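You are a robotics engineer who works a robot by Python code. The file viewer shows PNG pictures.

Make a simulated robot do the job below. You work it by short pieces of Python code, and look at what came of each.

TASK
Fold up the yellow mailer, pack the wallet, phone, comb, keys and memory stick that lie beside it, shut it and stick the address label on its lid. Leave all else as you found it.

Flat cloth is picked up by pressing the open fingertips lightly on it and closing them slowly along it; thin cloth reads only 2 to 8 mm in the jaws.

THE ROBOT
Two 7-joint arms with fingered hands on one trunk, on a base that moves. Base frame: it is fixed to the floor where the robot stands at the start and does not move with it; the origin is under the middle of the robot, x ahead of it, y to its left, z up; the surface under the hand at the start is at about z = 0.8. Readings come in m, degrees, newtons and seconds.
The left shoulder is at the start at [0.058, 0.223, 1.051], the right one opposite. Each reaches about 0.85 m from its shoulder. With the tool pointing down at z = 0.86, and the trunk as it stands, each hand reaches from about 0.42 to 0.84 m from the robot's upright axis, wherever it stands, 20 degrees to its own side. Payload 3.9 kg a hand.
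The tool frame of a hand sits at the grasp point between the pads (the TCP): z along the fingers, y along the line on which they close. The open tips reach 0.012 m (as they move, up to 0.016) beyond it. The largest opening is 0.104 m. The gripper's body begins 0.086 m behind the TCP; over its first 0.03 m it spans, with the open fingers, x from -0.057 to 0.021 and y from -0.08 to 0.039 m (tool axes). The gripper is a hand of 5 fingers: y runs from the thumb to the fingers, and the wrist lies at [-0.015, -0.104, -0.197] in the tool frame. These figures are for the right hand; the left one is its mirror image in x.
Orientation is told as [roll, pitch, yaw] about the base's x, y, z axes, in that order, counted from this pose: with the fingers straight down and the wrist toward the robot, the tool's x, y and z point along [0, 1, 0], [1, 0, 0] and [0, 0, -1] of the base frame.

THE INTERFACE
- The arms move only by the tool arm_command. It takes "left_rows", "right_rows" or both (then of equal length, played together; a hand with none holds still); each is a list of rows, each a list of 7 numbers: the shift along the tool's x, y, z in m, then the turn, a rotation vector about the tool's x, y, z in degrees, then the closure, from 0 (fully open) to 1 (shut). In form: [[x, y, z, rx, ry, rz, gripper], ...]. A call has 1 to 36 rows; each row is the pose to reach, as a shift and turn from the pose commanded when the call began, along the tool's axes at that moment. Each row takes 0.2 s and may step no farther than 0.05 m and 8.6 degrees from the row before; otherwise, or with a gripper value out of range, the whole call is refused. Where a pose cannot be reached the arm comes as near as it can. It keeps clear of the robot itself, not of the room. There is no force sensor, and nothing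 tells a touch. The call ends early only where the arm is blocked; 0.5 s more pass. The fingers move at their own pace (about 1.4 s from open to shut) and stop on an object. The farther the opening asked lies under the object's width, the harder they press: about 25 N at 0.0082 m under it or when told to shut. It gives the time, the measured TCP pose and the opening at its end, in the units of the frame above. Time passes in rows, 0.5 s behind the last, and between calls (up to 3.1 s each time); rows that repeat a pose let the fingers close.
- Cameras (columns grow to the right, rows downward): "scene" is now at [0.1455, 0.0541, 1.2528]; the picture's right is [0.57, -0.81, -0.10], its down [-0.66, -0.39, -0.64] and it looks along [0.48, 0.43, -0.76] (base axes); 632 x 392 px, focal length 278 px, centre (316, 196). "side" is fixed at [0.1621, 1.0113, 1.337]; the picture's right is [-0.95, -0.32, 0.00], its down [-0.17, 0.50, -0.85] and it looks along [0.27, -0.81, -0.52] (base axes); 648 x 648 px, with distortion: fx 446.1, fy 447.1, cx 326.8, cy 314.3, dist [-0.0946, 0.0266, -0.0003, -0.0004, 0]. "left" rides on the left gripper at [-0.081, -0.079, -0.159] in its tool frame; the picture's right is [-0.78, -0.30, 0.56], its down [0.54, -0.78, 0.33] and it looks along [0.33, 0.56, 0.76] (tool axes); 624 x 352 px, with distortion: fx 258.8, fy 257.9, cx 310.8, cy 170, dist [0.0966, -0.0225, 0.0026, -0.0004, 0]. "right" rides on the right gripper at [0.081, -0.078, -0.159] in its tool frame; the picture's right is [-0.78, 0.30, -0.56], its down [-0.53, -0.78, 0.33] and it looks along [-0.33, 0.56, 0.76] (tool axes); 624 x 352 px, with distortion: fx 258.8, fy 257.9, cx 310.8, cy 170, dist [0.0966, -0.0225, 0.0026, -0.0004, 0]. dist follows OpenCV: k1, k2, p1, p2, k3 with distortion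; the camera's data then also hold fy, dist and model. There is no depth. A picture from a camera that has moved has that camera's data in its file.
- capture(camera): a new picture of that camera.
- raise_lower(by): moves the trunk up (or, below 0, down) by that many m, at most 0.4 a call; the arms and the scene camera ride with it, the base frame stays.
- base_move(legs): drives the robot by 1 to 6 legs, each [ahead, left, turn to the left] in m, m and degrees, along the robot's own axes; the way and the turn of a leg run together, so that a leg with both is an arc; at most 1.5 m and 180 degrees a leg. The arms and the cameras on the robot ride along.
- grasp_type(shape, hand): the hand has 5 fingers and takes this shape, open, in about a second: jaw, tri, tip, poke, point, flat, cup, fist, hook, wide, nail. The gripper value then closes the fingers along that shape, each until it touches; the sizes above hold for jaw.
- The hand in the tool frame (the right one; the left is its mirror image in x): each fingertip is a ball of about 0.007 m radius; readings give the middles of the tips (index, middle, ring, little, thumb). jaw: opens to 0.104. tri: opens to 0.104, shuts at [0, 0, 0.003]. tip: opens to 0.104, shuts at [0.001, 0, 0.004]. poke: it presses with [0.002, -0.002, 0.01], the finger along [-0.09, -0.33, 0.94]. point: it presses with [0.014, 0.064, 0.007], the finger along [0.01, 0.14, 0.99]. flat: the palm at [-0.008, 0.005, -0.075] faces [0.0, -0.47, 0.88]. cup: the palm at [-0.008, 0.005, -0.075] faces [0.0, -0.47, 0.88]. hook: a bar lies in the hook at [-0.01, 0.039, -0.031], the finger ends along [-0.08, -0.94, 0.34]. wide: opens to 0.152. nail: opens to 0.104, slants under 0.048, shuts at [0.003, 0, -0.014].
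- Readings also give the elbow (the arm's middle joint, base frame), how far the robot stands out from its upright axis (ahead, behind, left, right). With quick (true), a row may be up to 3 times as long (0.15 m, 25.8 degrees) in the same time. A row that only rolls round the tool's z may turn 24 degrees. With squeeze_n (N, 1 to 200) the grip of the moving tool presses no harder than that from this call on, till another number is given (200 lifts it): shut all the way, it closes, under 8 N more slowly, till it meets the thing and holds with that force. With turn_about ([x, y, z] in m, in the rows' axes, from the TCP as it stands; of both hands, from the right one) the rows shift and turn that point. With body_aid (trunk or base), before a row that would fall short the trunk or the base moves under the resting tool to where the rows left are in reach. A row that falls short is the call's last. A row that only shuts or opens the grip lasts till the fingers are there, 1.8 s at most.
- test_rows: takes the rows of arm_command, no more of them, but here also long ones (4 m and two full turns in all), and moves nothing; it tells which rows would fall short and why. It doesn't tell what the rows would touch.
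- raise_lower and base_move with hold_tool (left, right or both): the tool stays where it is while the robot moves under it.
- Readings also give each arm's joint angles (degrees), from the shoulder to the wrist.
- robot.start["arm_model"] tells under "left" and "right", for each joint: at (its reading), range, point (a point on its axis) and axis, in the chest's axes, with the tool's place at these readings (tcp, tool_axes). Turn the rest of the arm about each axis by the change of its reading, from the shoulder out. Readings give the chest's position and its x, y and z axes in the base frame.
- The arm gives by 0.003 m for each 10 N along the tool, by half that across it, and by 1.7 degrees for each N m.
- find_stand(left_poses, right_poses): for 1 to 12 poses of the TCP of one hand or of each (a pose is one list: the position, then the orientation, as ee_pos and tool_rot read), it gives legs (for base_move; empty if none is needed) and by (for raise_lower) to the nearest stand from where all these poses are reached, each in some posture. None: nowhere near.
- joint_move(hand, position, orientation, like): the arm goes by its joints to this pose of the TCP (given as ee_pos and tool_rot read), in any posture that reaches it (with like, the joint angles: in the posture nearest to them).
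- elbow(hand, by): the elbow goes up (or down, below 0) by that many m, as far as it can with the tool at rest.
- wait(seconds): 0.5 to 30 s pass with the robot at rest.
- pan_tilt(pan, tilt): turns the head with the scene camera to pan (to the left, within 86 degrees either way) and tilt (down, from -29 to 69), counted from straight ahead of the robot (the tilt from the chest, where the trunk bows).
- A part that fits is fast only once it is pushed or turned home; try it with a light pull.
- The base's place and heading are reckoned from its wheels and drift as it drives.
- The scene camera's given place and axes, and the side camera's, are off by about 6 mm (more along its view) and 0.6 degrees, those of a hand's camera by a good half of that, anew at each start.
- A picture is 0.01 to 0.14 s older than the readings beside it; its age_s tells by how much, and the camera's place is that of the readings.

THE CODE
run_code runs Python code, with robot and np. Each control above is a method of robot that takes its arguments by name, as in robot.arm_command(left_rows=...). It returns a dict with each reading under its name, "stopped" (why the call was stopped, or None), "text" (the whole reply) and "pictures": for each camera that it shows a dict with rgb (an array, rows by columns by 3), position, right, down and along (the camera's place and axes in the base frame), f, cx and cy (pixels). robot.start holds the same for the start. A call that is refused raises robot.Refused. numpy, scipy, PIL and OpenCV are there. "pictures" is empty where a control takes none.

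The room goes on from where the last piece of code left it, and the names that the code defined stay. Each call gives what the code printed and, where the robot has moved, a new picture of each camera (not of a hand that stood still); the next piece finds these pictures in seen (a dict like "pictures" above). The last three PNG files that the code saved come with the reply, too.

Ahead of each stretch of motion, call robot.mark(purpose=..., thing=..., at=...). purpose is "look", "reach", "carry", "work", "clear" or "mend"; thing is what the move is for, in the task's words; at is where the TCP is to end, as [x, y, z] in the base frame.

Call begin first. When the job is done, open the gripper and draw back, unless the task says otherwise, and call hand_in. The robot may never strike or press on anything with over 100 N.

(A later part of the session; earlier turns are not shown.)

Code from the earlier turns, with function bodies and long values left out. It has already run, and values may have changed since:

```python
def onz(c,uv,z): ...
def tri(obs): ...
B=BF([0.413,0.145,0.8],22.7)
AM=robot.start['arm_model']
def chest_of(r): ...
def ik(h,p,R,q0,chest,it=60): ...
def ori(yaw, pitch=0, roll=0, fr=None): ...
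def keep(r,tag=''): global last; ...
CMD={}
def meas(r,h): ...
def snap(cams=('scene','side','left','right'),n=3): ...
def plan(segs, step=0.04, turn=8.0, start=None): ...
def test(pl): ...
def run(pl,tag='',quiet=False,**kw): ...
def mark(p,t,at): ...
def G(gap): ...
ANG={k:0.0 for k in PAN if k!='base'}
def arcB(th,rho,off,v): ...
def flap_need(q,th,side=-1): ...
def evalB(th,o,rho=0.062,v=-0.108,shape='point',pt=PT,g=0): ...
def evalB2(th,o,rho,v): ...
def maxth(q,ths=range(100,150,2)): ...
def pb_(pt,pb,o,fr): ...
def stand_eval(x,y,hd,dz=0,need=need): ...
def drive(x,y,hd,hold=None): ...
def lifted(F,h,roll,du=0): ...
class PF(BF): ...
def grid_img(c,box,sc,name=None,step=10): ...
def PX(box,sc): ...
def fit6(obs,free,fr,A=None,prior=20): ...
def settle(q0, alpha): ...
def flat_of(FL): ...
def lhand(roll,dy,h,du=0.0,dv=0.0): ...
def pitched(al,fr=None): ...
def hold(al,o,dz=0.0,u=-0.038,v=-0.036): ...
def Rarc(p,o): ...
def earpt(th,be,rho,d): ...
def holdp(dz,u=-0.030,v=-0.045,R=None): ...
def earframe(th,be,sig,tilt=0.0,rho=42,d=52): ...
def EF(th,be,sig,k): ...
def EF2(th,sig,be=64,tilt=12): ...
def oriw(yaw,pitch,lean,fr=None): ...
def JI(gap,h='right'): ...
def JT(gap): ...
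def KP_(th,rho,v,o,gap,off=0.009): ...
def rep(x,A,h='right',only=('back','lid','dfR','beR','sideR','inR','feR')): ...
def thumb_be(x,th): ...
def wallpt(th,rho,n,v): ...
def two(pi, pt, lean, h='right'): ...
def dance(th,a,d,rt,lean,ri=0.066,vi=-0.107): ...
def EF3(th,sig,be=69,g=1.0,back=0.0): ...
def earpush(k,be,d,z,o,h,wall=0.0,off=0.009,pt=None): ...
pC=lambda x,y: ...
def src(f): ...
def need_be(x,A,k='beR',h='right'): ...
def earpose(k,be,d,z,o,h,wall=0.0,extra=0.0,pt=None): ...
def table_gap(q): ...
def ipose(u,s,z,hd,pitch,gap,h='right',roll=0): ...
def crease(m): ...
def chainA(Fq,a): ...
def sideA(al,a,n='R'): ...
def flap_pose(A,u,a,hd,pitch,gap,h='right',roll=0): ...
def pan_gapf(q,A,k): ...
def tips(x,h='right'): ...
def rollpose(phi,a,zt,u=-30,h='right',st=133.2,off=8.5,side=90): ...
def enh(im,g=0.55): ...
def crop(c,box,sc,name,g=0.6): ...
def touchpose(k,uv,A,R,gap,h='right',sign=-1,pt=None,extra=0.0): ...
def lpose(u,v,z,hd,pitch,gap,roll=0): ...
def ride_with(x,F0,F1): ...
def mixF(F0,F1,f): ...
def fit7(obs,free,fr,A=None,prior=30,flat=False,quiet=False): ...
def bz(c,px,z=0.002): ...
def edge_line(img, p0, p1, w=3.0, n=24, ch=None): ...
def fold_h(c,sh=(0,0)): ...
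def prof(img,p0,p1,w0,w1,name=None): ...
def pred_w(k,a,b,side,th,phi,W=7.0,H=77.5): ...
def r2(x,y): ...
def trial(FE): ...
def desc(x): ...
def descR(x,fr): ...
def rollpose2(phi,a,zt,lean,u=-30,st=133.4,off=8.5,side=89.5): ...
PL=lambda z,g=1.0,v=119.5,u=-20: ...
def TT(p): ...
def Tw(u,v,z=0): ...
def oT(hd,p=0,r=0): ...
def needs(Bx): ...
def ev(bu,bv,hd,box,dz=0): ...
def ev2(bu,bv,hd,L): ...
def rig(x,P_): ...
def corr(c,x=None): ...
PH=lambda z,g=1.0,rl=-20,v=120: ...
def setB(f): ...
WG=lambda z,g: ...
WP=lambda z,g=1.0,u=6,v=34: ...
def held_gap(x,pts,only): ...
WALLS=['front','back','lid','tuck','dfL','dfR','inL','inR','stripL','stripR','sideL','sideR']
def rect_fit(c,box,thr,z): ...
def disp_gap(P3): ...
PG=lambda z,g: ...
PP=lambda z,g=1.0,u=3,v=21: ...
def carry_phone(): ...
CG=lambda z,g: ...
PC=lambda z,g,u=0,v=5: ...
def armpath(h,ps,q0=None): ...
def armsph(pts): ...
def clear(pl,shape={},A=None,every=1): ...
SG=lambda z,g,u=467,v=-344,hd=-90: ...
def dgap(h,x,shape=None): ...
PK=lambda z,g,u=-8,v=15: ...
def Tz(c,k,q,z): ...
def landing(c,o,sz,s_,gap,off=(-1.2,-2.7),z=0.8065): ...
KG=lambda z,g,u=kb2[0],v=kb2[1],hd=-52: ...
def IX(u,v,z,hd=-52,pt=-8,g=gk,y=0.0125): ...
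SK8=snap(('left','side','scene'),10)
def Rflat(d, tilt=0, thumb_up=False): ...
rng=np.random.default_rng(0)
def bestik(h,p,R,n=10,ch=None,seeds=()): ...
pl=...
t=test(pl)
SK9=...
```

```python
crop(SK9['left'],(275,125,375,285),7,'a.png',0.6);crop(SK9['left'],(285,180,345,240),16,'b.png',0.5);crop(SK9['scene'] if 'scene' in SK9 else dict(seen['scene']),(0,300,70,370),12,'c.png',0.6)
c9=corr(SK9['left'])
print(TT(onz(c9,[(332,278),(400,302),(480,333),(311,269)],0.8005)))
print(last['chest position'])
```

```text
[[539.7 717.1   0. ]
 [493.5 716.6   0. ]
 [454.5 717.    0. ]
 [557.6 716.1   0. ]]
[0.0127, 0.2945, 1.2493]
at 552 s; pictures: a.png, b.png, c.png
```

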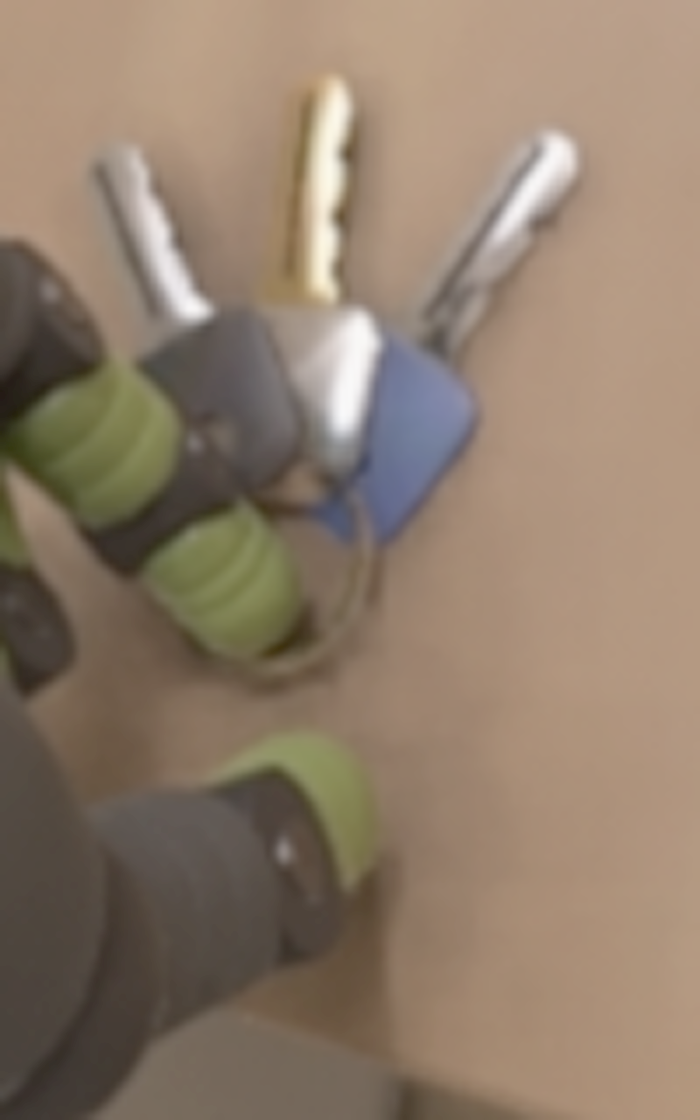

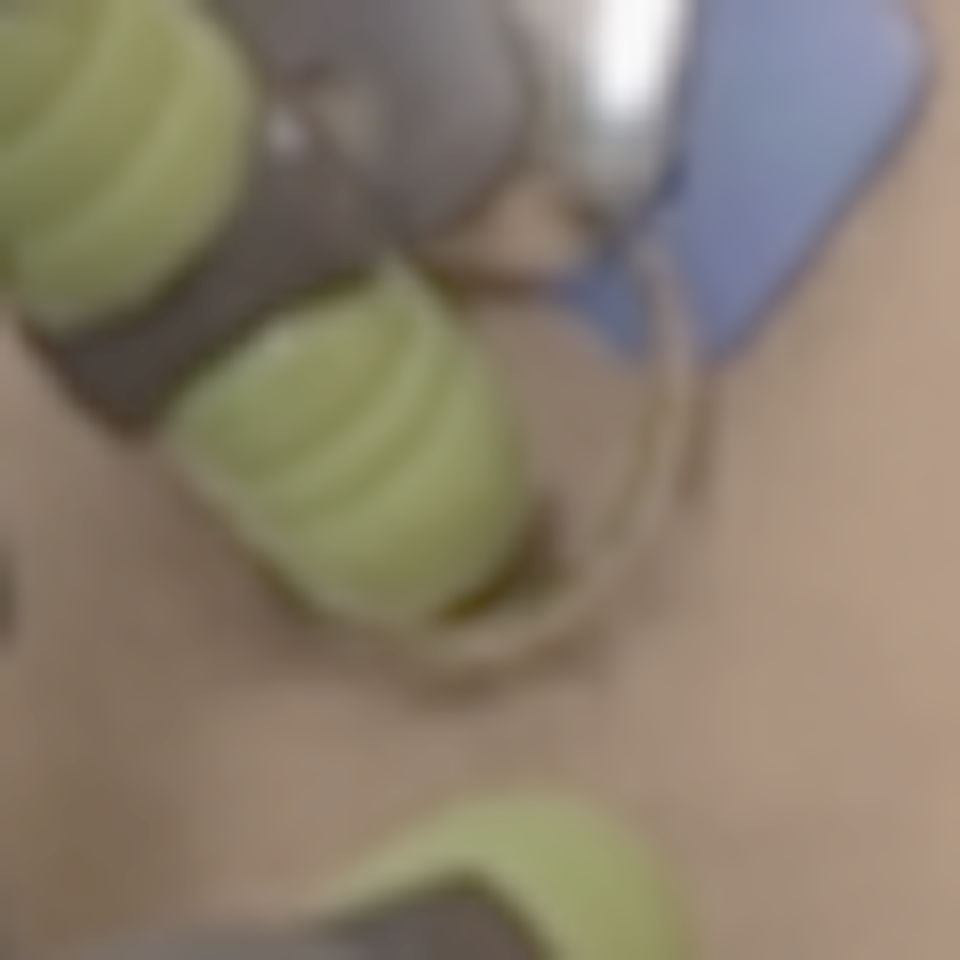

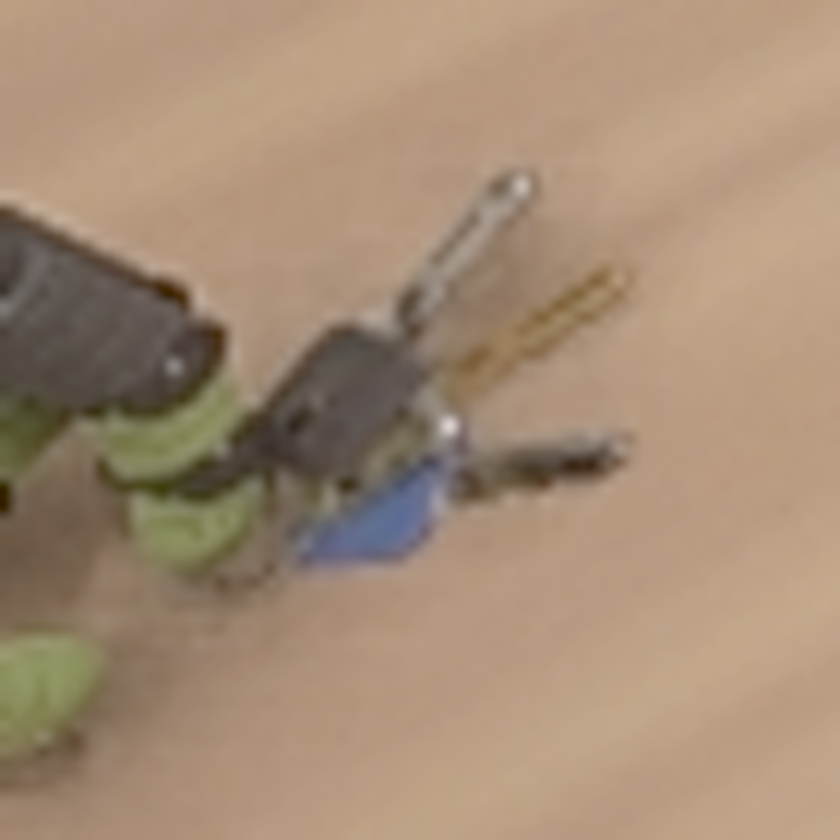

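```python
SKs=snap(('scene',),6)['scene'];s9=corr(SKs);ka=PX((275,125),7);kc_=PX((0,300),12)
for k,(p,q) in {'dark tip':((118,148),(528,175)),'gold tip':((332,76),(628,275)),'blue tip':((560,133),(628,450)),'blue c':((478,415),(412,555)),'blue c2':((378,545),(300,560)),'dark T':((245,310),(420,365)),'dark R':((295,455),(340,475))}.items():
    w,e=tri([(c9,ka(*p)),(s9,kc_(*q))]);print(k,TT(w),e,'| z2',TT(onz(c9,ka(*p),0.8025))[0][:2],'z6',TT(onz(c9,ka(*p),0.8065))[0][:2])
kb_=PX((285,180),16)
rp=TT(onz(c9,[kb_(*q) for q in [(630,240),(680,340),(672,450),(620,555),(540,630),(440,652),(340,620),(250,540)]],0.8041))[:,:2]
A_=np.c_[2*rp,np.ones(len(rp))];s=np.linalg.lstsq(A_,(rp**2).sum(1),rcond=None)[0];print('ring c',s[:2],np.sqrt(s[2]+s[0]**2+s[1]**2))
print('ball',TT(onz(c9,kb_(385,480),0.8085)),TT(onz(c9,kb_(385,480),0.8095)))
```

```text
dark tip [[597.2 622.1   4.8]] [0.0007, 0.0007] | z2 [598.5 621.4] z6 [595.3 622.6]
gold tip [[569.2 611.7   3. ]] [0.0006, 0.0006] | z2 [569.1 611.5] z6 [566.6 612.9]
blue tip [[539.4 617.5   1.1]] [0.0002, 0.0002] | z2 [538.8 617.8] z6 [537.  619.1]
blue c [[543.4 649.7   0.7]] [0.0002, 0.0002] | z2 [542.6 649.9] z6 [540.7 650.4]
blue c2 [[553.6 665.3   0.2]] [0.0007, 0.0007] | z2 [551.8 665.5] z6 [549.7 665.7]
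dark T [[572.8 641.4   5.7]] [0.0004, 0.0004] | z2 [574.8 640.8] z6 [572.2 641.5]
dark R [[564.1 657.    2.2]] [0.0001, 0.0001] | z2 [564.3 657. ] z6 [561.9 657.4]
ring c [564.7404 668.9256] 12.69909628722078
ball [[564.5 673.6   8. ]] [[563.9 673.6   9. ]]
at 552 s; pictures: none, as the robot has not moved
```

```python
mark('carry','keys',IX(562,729,6)[0])
pl=plan([dict(left=IX(562,705,6.0,-64,-6),step=0.016),dict(left=IX(562,722,6.0,-72,-3),step=0.009),dict(left=IX(562,731,6.0,-75,-2),step=0.005)])
t=test(pl)
if 'short' not in t['text']:
    r=run(pl,'drag3');p,R=meas(r,'left');print(TT(np.array(r['left_fingertips'])[[0,4]]@R.T+p))
    SKa=snap(('left','side'),6);crop(SKa['left'],(265,135,385,275),7,'a.png',0.55);crop(SKa['side'],(140,540,240,615),10,'b.png',0.6)
```

```text
TEST 6 every row is in reach
left fingertips at the last pose, as now bent (base frame): [[0.411, 0.824, 0.805], [0.413, 0.842, 0.857], [0.427, 0.852, 0.865], [0.436, 0.857, 0.872], [0.401, 0.848, 0.807]]
t 553.8 rows 6
  left box [-183.9  667.     9.1] err mm [ 0.5  0.8 -1.3] rot err 0.3 gap 0.0109 q [-37.4, 59.6, 32.4, 62.7, 109.2, -73.7, -99.7]
  right box [ 215.5 -345.    36.2] err mm [-0.1  0.9  2. ] rot err 0.1 gap 0.0296 q [75.4, 26.2, -107.6, 46.5, 55.4, -64.4, 100.7]
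[[562.7 730.7   3.8]
 [556.2 755.9   6.6]]
at 554 s; pictures: scene, left, side, a.png, b.png
```

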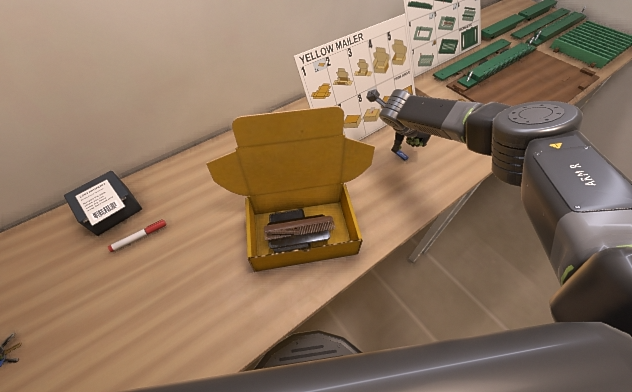

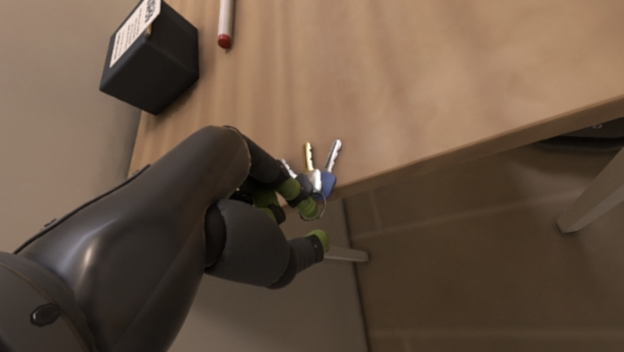

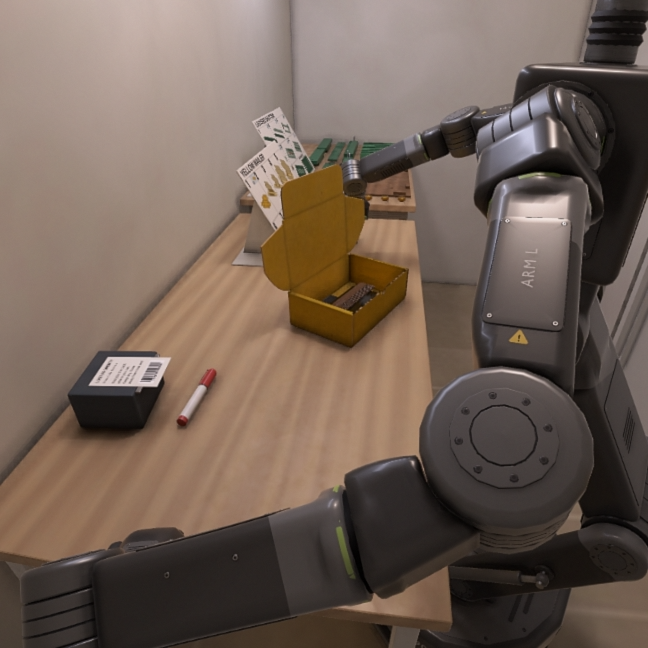

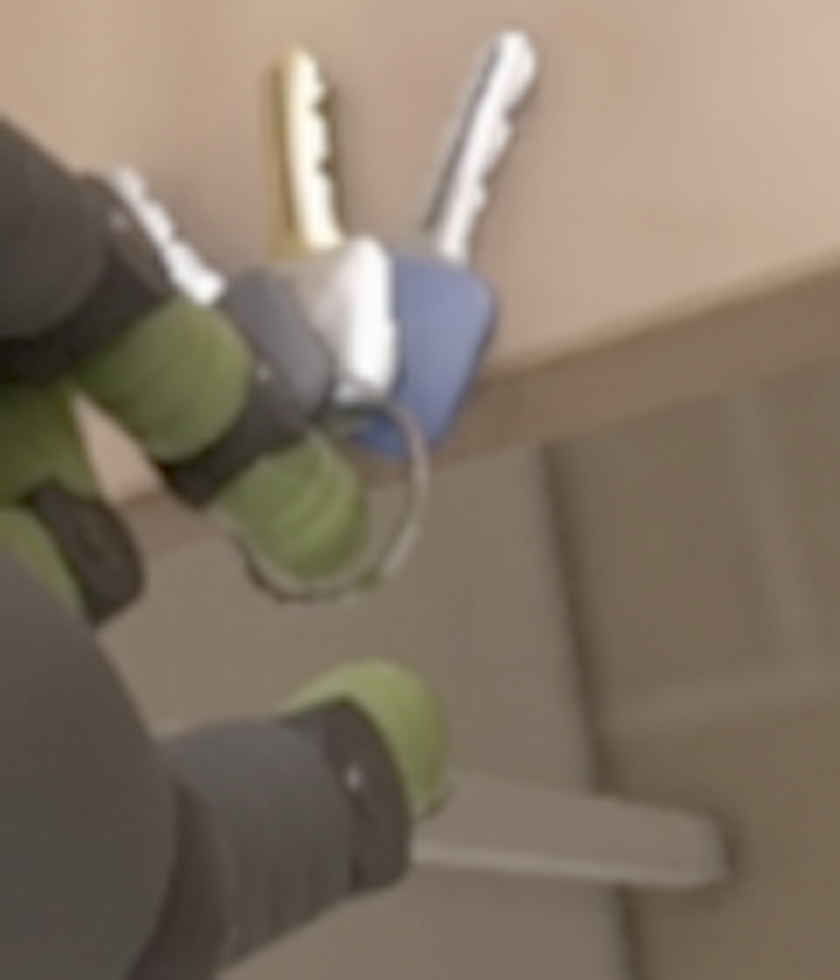

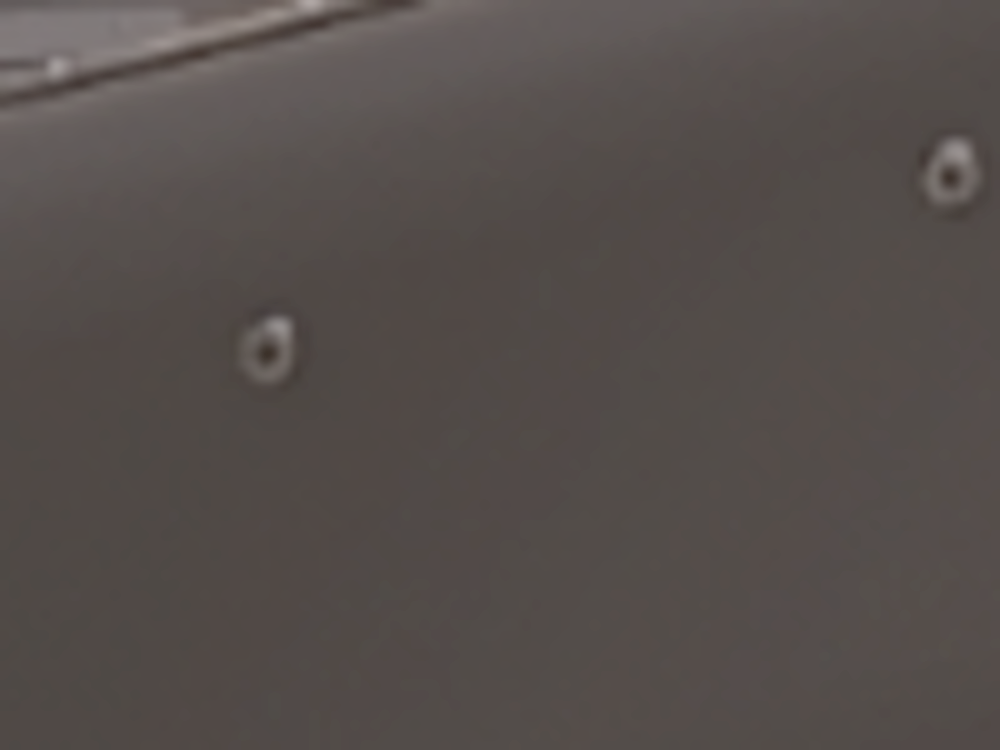

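```python
ca=corr(SKa['left']);ka=PX((265,135),7)
print('edge',TT(onz(ca,[ka(500,372),ka(835,268),ka(120,508),(500,131)],0.8005))[:,:2])
for k,q,z in [('gold tip',(297,50),3),('blue tip',(520,35),1.5),('dark tip',(120,172),5.5),('blue c',(495,300),1),('blue c2',(420,462),1),('ball',(305,520),4)]: print(k,TT(onz(ca,ka(*q),0.8005+z/1000))[0])
rp=TT(onz(ca,[ka(*q) for q in [(375,402),(412,440),(421,490),(408,545),(375,582),(325,596),(275,592),(245,560)]],0.8041))[:,:2]
A_=np.c_[2*rp,np.ones(len(rp))];s=np.linalg.lstsq(A_,(rp**2).sum(1),rcond=None)[0];print('ring c',s[:2],np.sqrt(s[2]+s[0]**2+s[1]**2))
```

```text
edge [[543.2 718.3]
 [505.3 718.6]
 [596.9 719.8]
 [438.1 715.4]]
gold tip [562.5 669.7   3. ]
blue tip [533.4 679.6   1.5]
dark tip [589.5 677.8   5.5]
blue c [542.  710.3   1. ]
blue c2 [554.  725.9   1. ]
ball [567.8 729.6   4. ]
ring c [564.9163 727.4242] 12.059307979671766
at 554 s; pictures: none, as the robot has not moved
```

```python
mark('reach','keys',IX(560.5,732,-1.5)[0])
x1=IX(560.5,731.5,3,-75,-1);x2=IX(560.5,732,-1.5,-75,0)
x3=(x2[0]+x2[1]@[0,0.002,0],x2[1],1.0)
r=run(dict(left=[x1,x2,x2,(x2[0],x2[1],1.0),x3,x3]),'ring shut',squeeze_n=12);p,R=meas(r,'left');print(r['left_fingertips'],TT(np.array(r['left_fingertips'])[[0,4]]@R.T+p))
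SKb=snap(('left',),4);crop(SKb['left'],(265,135,385,275),7,'a.png',0.55)
```

```text
t 556.5 rows 6
  left box [-185.7  664.    -0.7] err mm [-0.7 -1.  -3.2] rot err 0.2 gap 0.0050 q [-34.4, 58.8, 29.4, 59.2, 110.7, -74.2, -102.8]
  right box [ 215.5 -344.8   36. ] err mm [-0.1  1.1  1.8] rot err 0.0 gap 0.0296 q [75.0, 25.9, -107.6, 45.8, 55.4, -64.0, 100.6]
[[-0.0017, 0.0057, 0.003], [0.0077, -0.0026, -0.0541], [0.0249, -0.0064, -0.0618], [0.0354, -0.0069, -0.0678], [0.0012, -0.002, -0.0004]] [[557.  735.8  -3.7]
 [557.8 743.9  -0.3]]
at 557 s; pictures: scene, left, side, a.png
```

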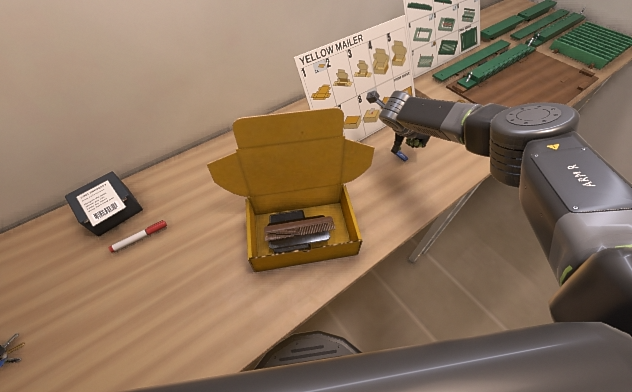

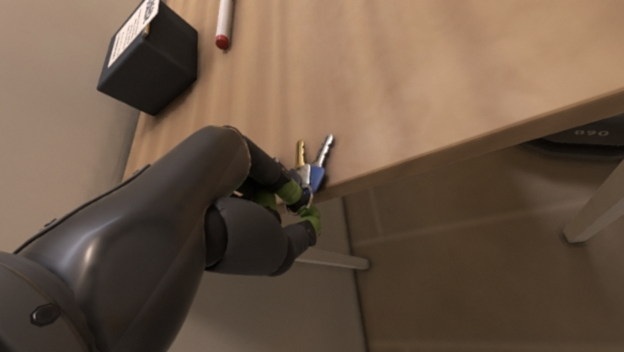

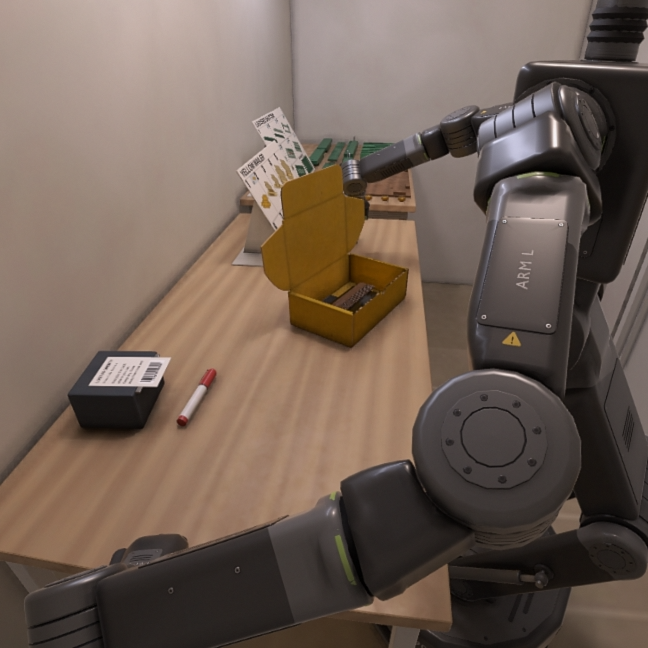

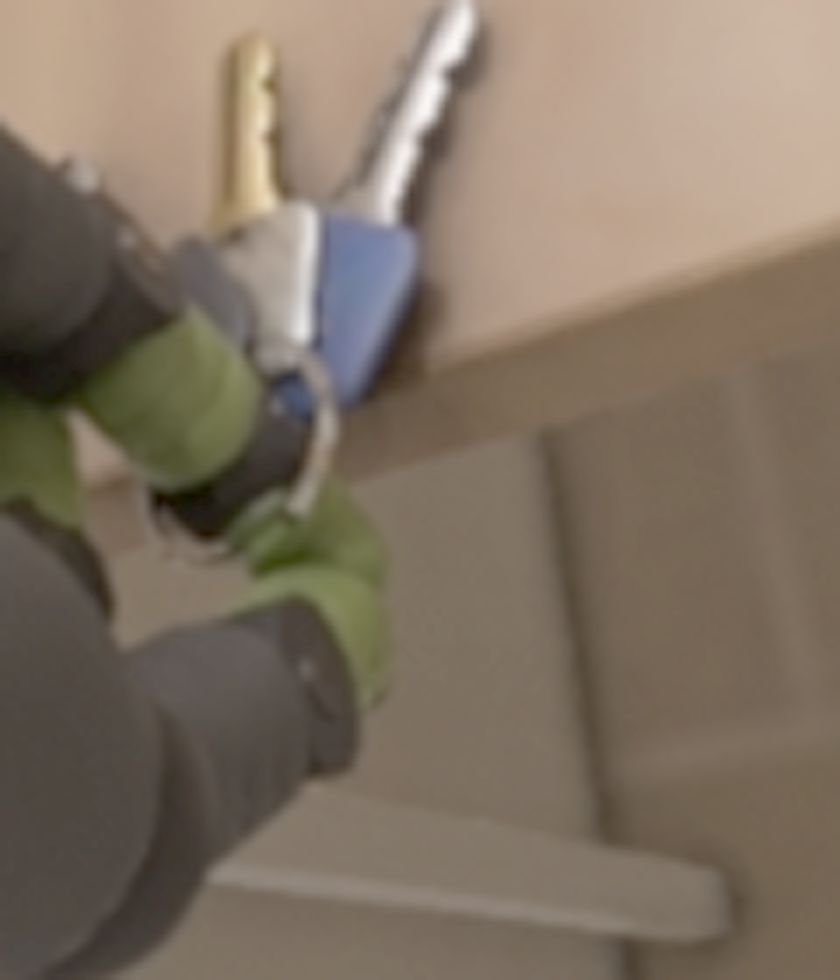

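```python
mark('carry','keys',PK(70,1)[0])
xa=CMD['left'][0]
pl=plan([dict(left=(xa+[0,0,0.022],oT(-75),1.0),step=0.008),dict(left=(Tw(560,715,55),oT(-72),1.0),step=0.016),dict(left=(Tw(558,660,95),oT(-62),1.0),step=0.025)])
t=test(pl)
if 'short' not in t['text']:
    r=run(pl,'ring lift');print(r['left_fingertips'])
    SKb=snap(('left','scene'),4);crop(SKb['left'],(245,135,405,315),6,'a.png',0.55);crop(SKb['scene'],(0,250,110,370),8,'b.png',0.6)
```

```text
TEST 9 every row is in reach
left fingertips at the last pose, as now bent (base frame): [[0.424, 0.749, 0.891], [0.426, 0.762, 0.949], [0.436, 0.776, 0.956], [0.445, 0.783, 0.962], [0.421, 0.757, 0.894]]
t 559.0 rows 9
  left box [-148.6  592.7   93.6] err mm [-0.   1.5 -1.4] rot err 0.3 gap 0.0000 q [-47.5, 51.8, 50.2, 93.9, 98.1, -69.5, -64.7]
  right box [ 215.5 -344.7   36.5] err mm [-0.1  1.3  2.3] rot err 0.1 gap 0.0296 q [75.2, 25.9, -107.7, 46.1, 55.4, -64.2, 100.7]
[[-0.0041, 0.0042, 0.0025], [0.0082, -0.003, -0.0576], [0.0244, -0.0058, -0.0644], [0.0359, -0.0071, -0.069], [0.0015, -0.0015, 0.0015]]
at 559 s; pictures: scene, left, side, a.png, b.png
```

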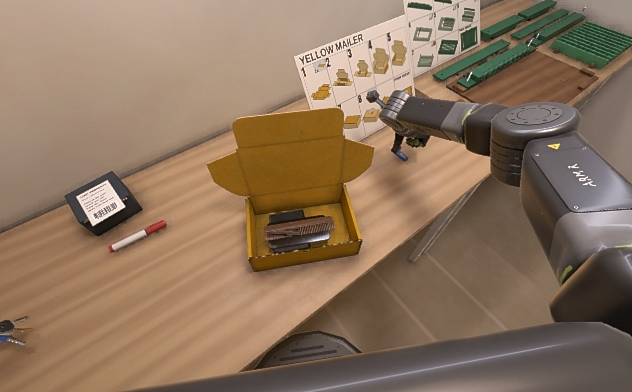

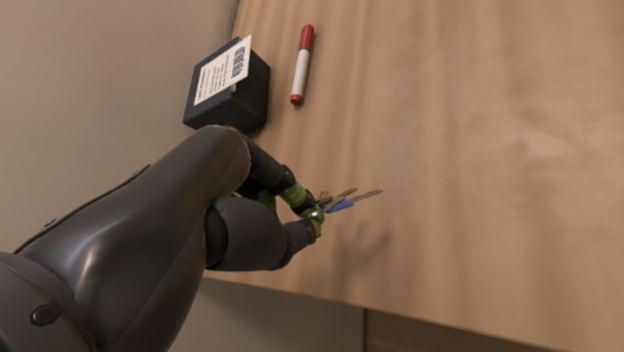

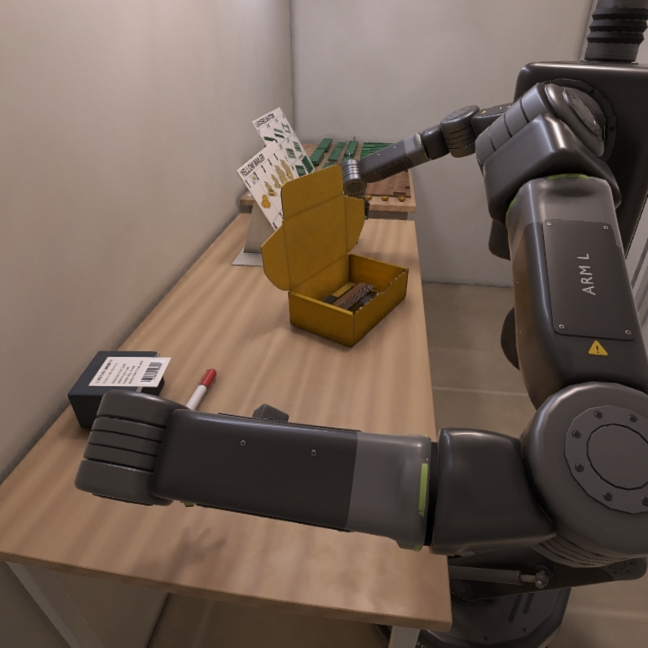

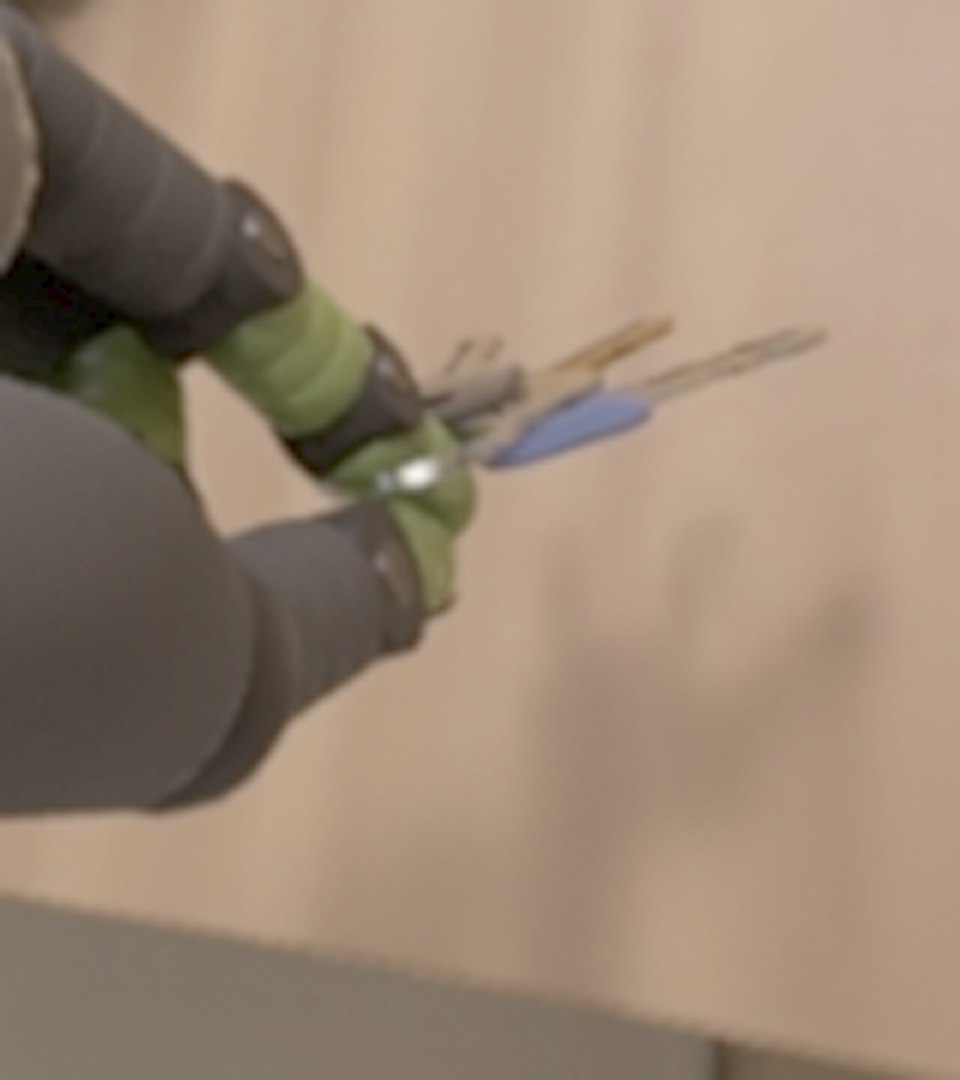

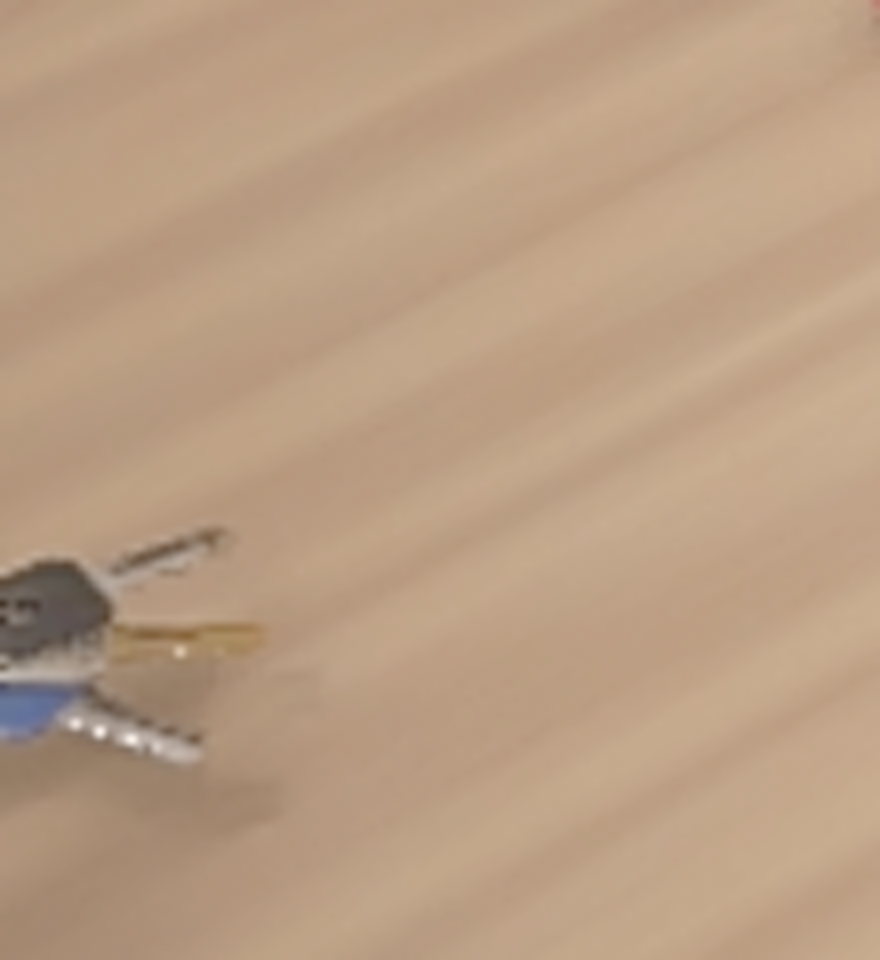

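```python
cb=corr(SKb['left']);sb=corr(SKb['scene']);ka=PX((245,135),6);kb_=PX((0,250),8);p,R=meas(last,'left')
kt=[]
for k,(a_,b_) in {'dark':((485,342),(225,535)),'gold':((672,322),(265,635)),'blue':((825,335),(200,755))}.items():
    w,e=tri([(cb,ka(*a_)),(sb,kb_(*b_))]);kt.append(R.T@(w-p));print(k,np.round(kt[-1]*1000),e)
kpts=np.array(kt+[[0,0,0.07],[0.03,0,0.06],[-0.03,0,0.06]])
PK=lambda z,g,u=-4,v=25,hd=-75:(B.w(np.array([u,v,z])/1000),ori(hd),g)
segs=[dict(left=(Tw(520,520,150),oT(-65),1.0),step=0.04),dict(left=(B.w(np.array([-30,250,168])/1000),ori(-55),1.0),step=0.04),dict(left=PK(165,1.0,-12,70,-72),step=0.04),dict(left=PK(135,1.0,-6,22),step=0.025),dict(left=PK(95,1.0,-4,12),step=0.02)]
pl=plan(segs);clear(pl,dict(left='nail'),every=2)
print([round(held_gap(x,kpts,WALLS)) for x in pl['left']])
print(rep(PK(48,G(0.02),-4,30),ANG,'left',only=WALLS))
```

```text
dark [ 2. 44. 46.] [0.0018, 0.0018]
gold [-25.  32.  50.] [0.002, 0.002]
blue [-47.  12.  37.] [0.0014, 0.0014]
left
  0 [548. 625. 109.] hand dfL 391 arm dfL 508 disp 195 tab 114 e0.0000 m17 [-49.  51.  50. 102.  96. -68. -58.]
  2 [530. 555. 136.] hand dfL 324 arm dfL 451 disp 186 tab 141 e0.0000 m15 [-51.  52.  50. 116.  91. -66. -44.]
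  4 [519. 484. 153.] hand dfL 256 arm dfL 392 disp 195 tab 158 e0.0000 m18 [-48.  59.  43. 125.  86. -62. -31.]
  6 [516. 411. 159.] hand dfL 188 arm dfL 329 disp 210 tab 164 e0.0000 m16 [-40.  74.  28. 128.  83. -52. -19.]
  8 [514. 338. 165.] hand dfL 123 arm dfL 269 disp 226 tab 170 e0.0000 m16 [-41. 111.  13. 128.  85. -20.  -2.]
  10 [500. 268. 167.] hand dfL 62 arm dfL 217 disp 257 tab 172 e0.0000 m12 [-54. 126.  27. 126.  77. -15.  14.]
  12 [474. 200. 166.] hand dfL 50 arm tuck 172 disp 309 tab 171 e0.0000 m3 [-63. 137.  37. 123.  73. -16.  23.]
  14 [448. 132. 165.] hand lid 45 arm tuck 129 disp 371 tab 170 e0.0368 m1 [-65. 146.  44. 116.  80. -16.  19.]
  16 [438. 102. 145.] hand lid 40 arm tuck 122 disp 376 tab 150 e0.1013 m1 [-65. 146.  46. 113.  75. -15.  24.]
  18 [431.  84. 122.] hand lid 36 arm tuck 119 disp 372 tab 127 e0.1497 m1 [-65. 146.  46. 111.  66. -14.  32.]
  20 [430.  77.  95.] hand lid 33 arm tuck 117 disp 362 tab 100 e0.1866 m1 [-65. 146.  45. 110.  53. -12.  45.]
[394, 358, 322, 287, 252, 219, 186, 154, 123, 93, 62, 39, 24, 19, 45, 43, 41, 37, 32, 31, 32]
low 37 fing | front 56th back 31fi lid 30fi tuck 69wr dfL 67wr sideL 54th stripL 47th inL 47th dfR 117fi sideR 107in stripR 100in inR 100in
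at 559 s; pictures: none, as the robot has not moved
```

```python
PK=lambda z,g,u=-4,v=25,hd=-45:(B.w(np.array([u,v,z])/1000),ori(hd),g)
segs=[dict(left=(Tw(575,520,130),oT(-48),1.0),step=0.04),dict(left=(Tw(555,360,160),oT(-48),1.0),step=0.04),dict(left=(B.w(np.array([-25,200,165])/1000),ori(-33),1.0),step=0.04),dict(left=PK(158,1.0,-12,55,-43),step=0.04),dict(left=PK(128,1.0,-8,22),step=0.025),dict(left=PK(98,1.0,-6,12),step=0.02)]
pl=plan(segs);clear(pl,dict(left='nail'),every=2)
print([round(held_gap(x,kpts,WALLS)) for x in pl['left']])
print(rep(PK(48,G(0.02),-6,30),ANG,'left',only=WALLS));t=test(pl)
```

```text
left
  0 [562. 625. 104.] hand dfL 391 arm dfL 504 disp 187 tab 109 e0.0000 m18 [-48.  52.  49. 101.  94. -65. -54.]
  2 [571. 555. 121.] hand dfL 323 arm dfL 435 disp 153 tab 126 e0.0000 m19 [-47.  56.  43. 113.  83. -58. -30.]
  4 [571. 488. 136.] hand dfL 258 arm dfL 373 disp 144 tab 141 e0.0000 m23 [-43.  62.  35. 121.  72. -54.  -7.]
  6 [563. 424. 148.] hand dfL 195 arm dfL 321 disp 162 tab 153 e0.0000 m17 [-33.  72.  21. 127.  62. -51.  13.]
  8 [555. 360. 160.] hand dfL 132 arm dfL 273 disp 182 tab 165 e0.0000 m14 [  4.  74. -16. 130.  54. -57.  28.]
  10 [525. 307. 162.] hand dfL 89 arm dfL 245 disp 215 tab 168 e0.0000 m11 [ 15.  62. -24. 133.  50. -69.  26.]
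  12 [495. 255. 165.] hand dfL 69 arm dfL 223 disp 260 tab 170 e0.0000 m10 [ 23.  52. -32. 134.  46. -77.  25.]
  14 [468. 187. 162.] hand dfL 51 arm tuck 183 disp 311 tab 166 e0.0000 m14 [ 31.  38. -41. 130.  40. -84.  25.]
  16 [442. 119. 158.] hand lid 45 arm tuck 149 disp 369 tab 155 e0.0000 m21 [ 36.  27. -49. 123.  36. -86.  24.]
  18 [430.  88. 128.] hand lid 38 arm tuck 132 disp 389 tab 133 e0.0000 m27 [ 35.  22. -53. 117.  32. -82.  22.]
  20 [428.  78.  98.] hand lid 34 arm tuck 127 disp 391 tab 103 e0.0000 m31 [ 33.  21. -55. 113.  28. -77.  21.]
[396, 363, 331, 296, 263, 231, 199, 168, 136, 116, 94, 75, 51, 28, 12, 20, 44, 48, 47, 47, 48]
low 37 fing | front 41th back 30fi lid 28fi tuck 104pa dfL 71fi sideL 61th stripL 55th inL 55th dfR 123in sideR 113in stripR 107in inR 107in
TEST 21 every row is in reach
left fingertips at the last pose, as now bent (base frame): [[0.408, 0.153, 0.894], [0.415, 0.165, 0.955], [0.428, 0.176, 0.962], [0.437, 0.182, 0.967], [0.41, 0.161, 0.895]]
at 559 s; pictures: scene, side
```

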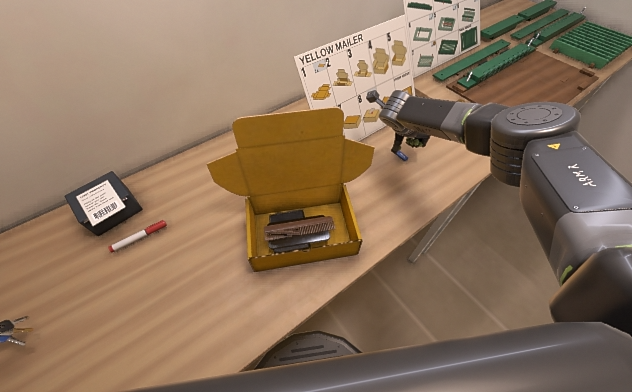

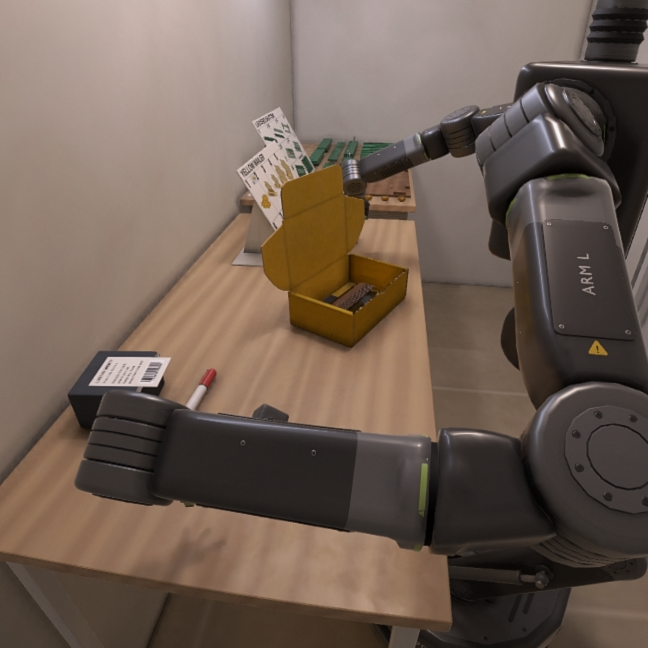

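```python
segs[2]=dict(left=(B.w(np.array([-25,200,172])/1000),ori(-33),1.0),step=0.04);segs[3]=dict(left=PK(165,1.0,-12,55,-43),step=0.04)
pl=plan(segs);t=test(pl)
if 'short' not in t['text']:
    r=run(pl,'keys carry')
    SKc=snap(('left','side'),4);crop(SKc['left'],(245,115,445,315),5,'a.png',0.55);crop(SKc['side'],(280,230,420,350),7,'b.png',0.6)
```

```text
TEST 21 every row is in reach
left fingertips at the last pose, as now bent (base frame): [[0.408, 0.153, 0.894], [0.415, 0.165, 0.955], [0.428, 0.176, 0.962], [0.437, 0.182, 0.967], [0.41, 0.161, 0.895]]
t 564.4 rows 21
  left box [-3.8 10.6 96.1] err mm [ 2.2 -1.4 -1.9] rot err 0.3 gap 0.0000 q [32.4, 20.4, -53.3, 113.2, 27.9, -78.0, 20.5]
  right box [ 215.8 -347.7   35. ] err mm [ 0.2 -1.8  0.8] rot err 0.1 gap 0.0296 q [75.4, 26.2, -107.7, 46.7, 55.3, -64.4, 100.9]
at 564 s; pictures: scene, left, side, a.png, b.png
```

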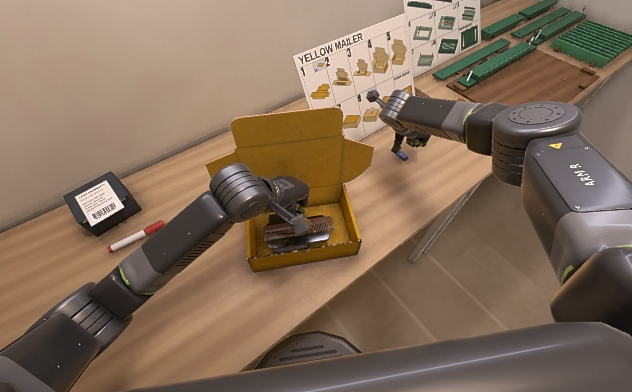

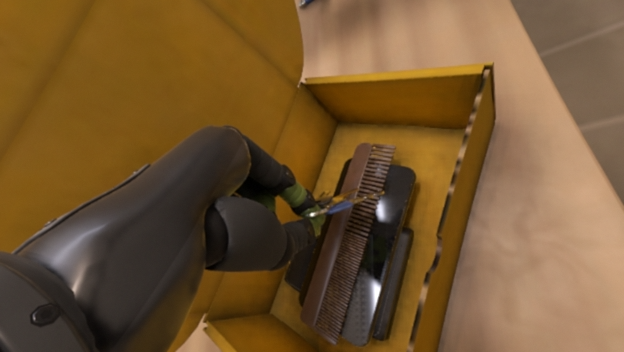

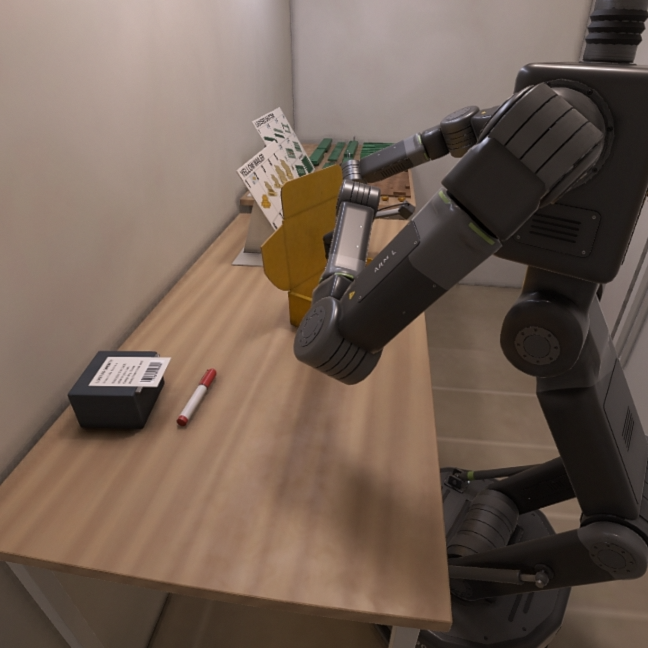

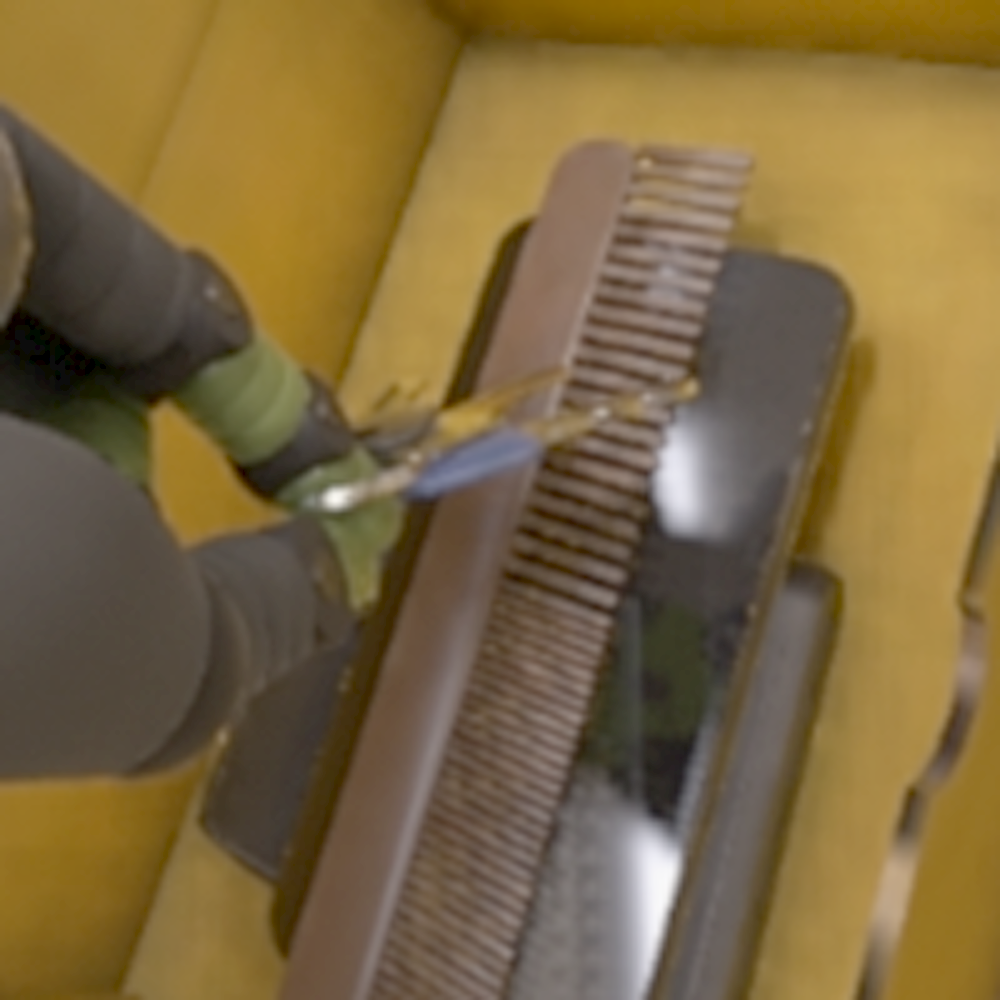

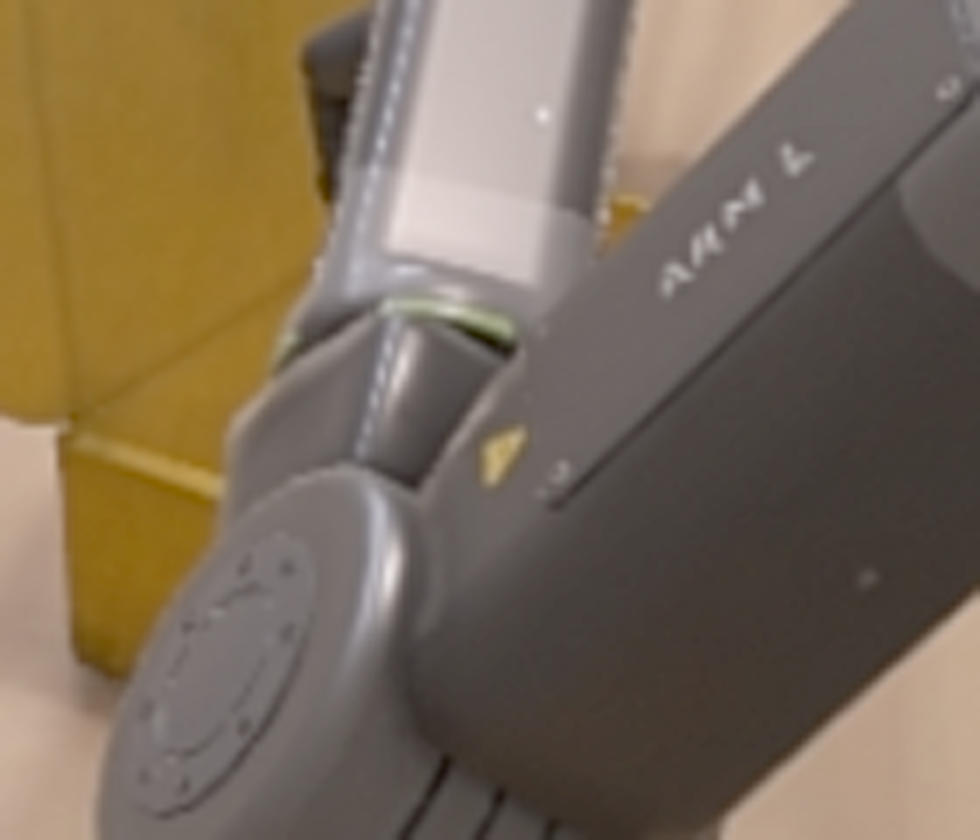

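```python
pl=plan([dict(left=PK(84,1.0,-6,14),step=0.015),dict(left=PK(66,1.0,-7,28),step=0.012),dict(left=PK(50,1.0,-8,36),step=0.01)])
r=run(pl,'keys lay',quiet=True)
mark('clear','keys',PK(125,1,-14,44)[0])
pl=plan([dict(left=PK(50,G(0.024),-16,44),n=4),dict(left=PK(50,G(0.024),-16,44)),dict(left=PK(64,G(0.024),-13,41),step=0.008),dict(left=PK(90,G(0.024),-13,41),step=0.015)])
r=run(pl,'keys release')
SKc=snap(('left',),4);crop(SKc['left'],(245,115,445,315),5,'a.png',0.55)
```

```text
t 568.1 rows 9
  left box [-11.6  39.9  87.3] err mm [ 1.4 -1.1 -2.7] rot err 0.3 gap 0.0229 q [29.6, 25.6, -51.8, 116.4, 29.3, -75.7, 19.3]
  right box [ 215.9 -347.7   35.1] err mm [ 0.3 -1.7  0.9] rot err 0.1 gap 0.0296 q [75.4, 26.2, -107.7, 46.6, 55.3, -64.4, 100.9]
at 568 s; pictures: scene, left, side, a.png
```

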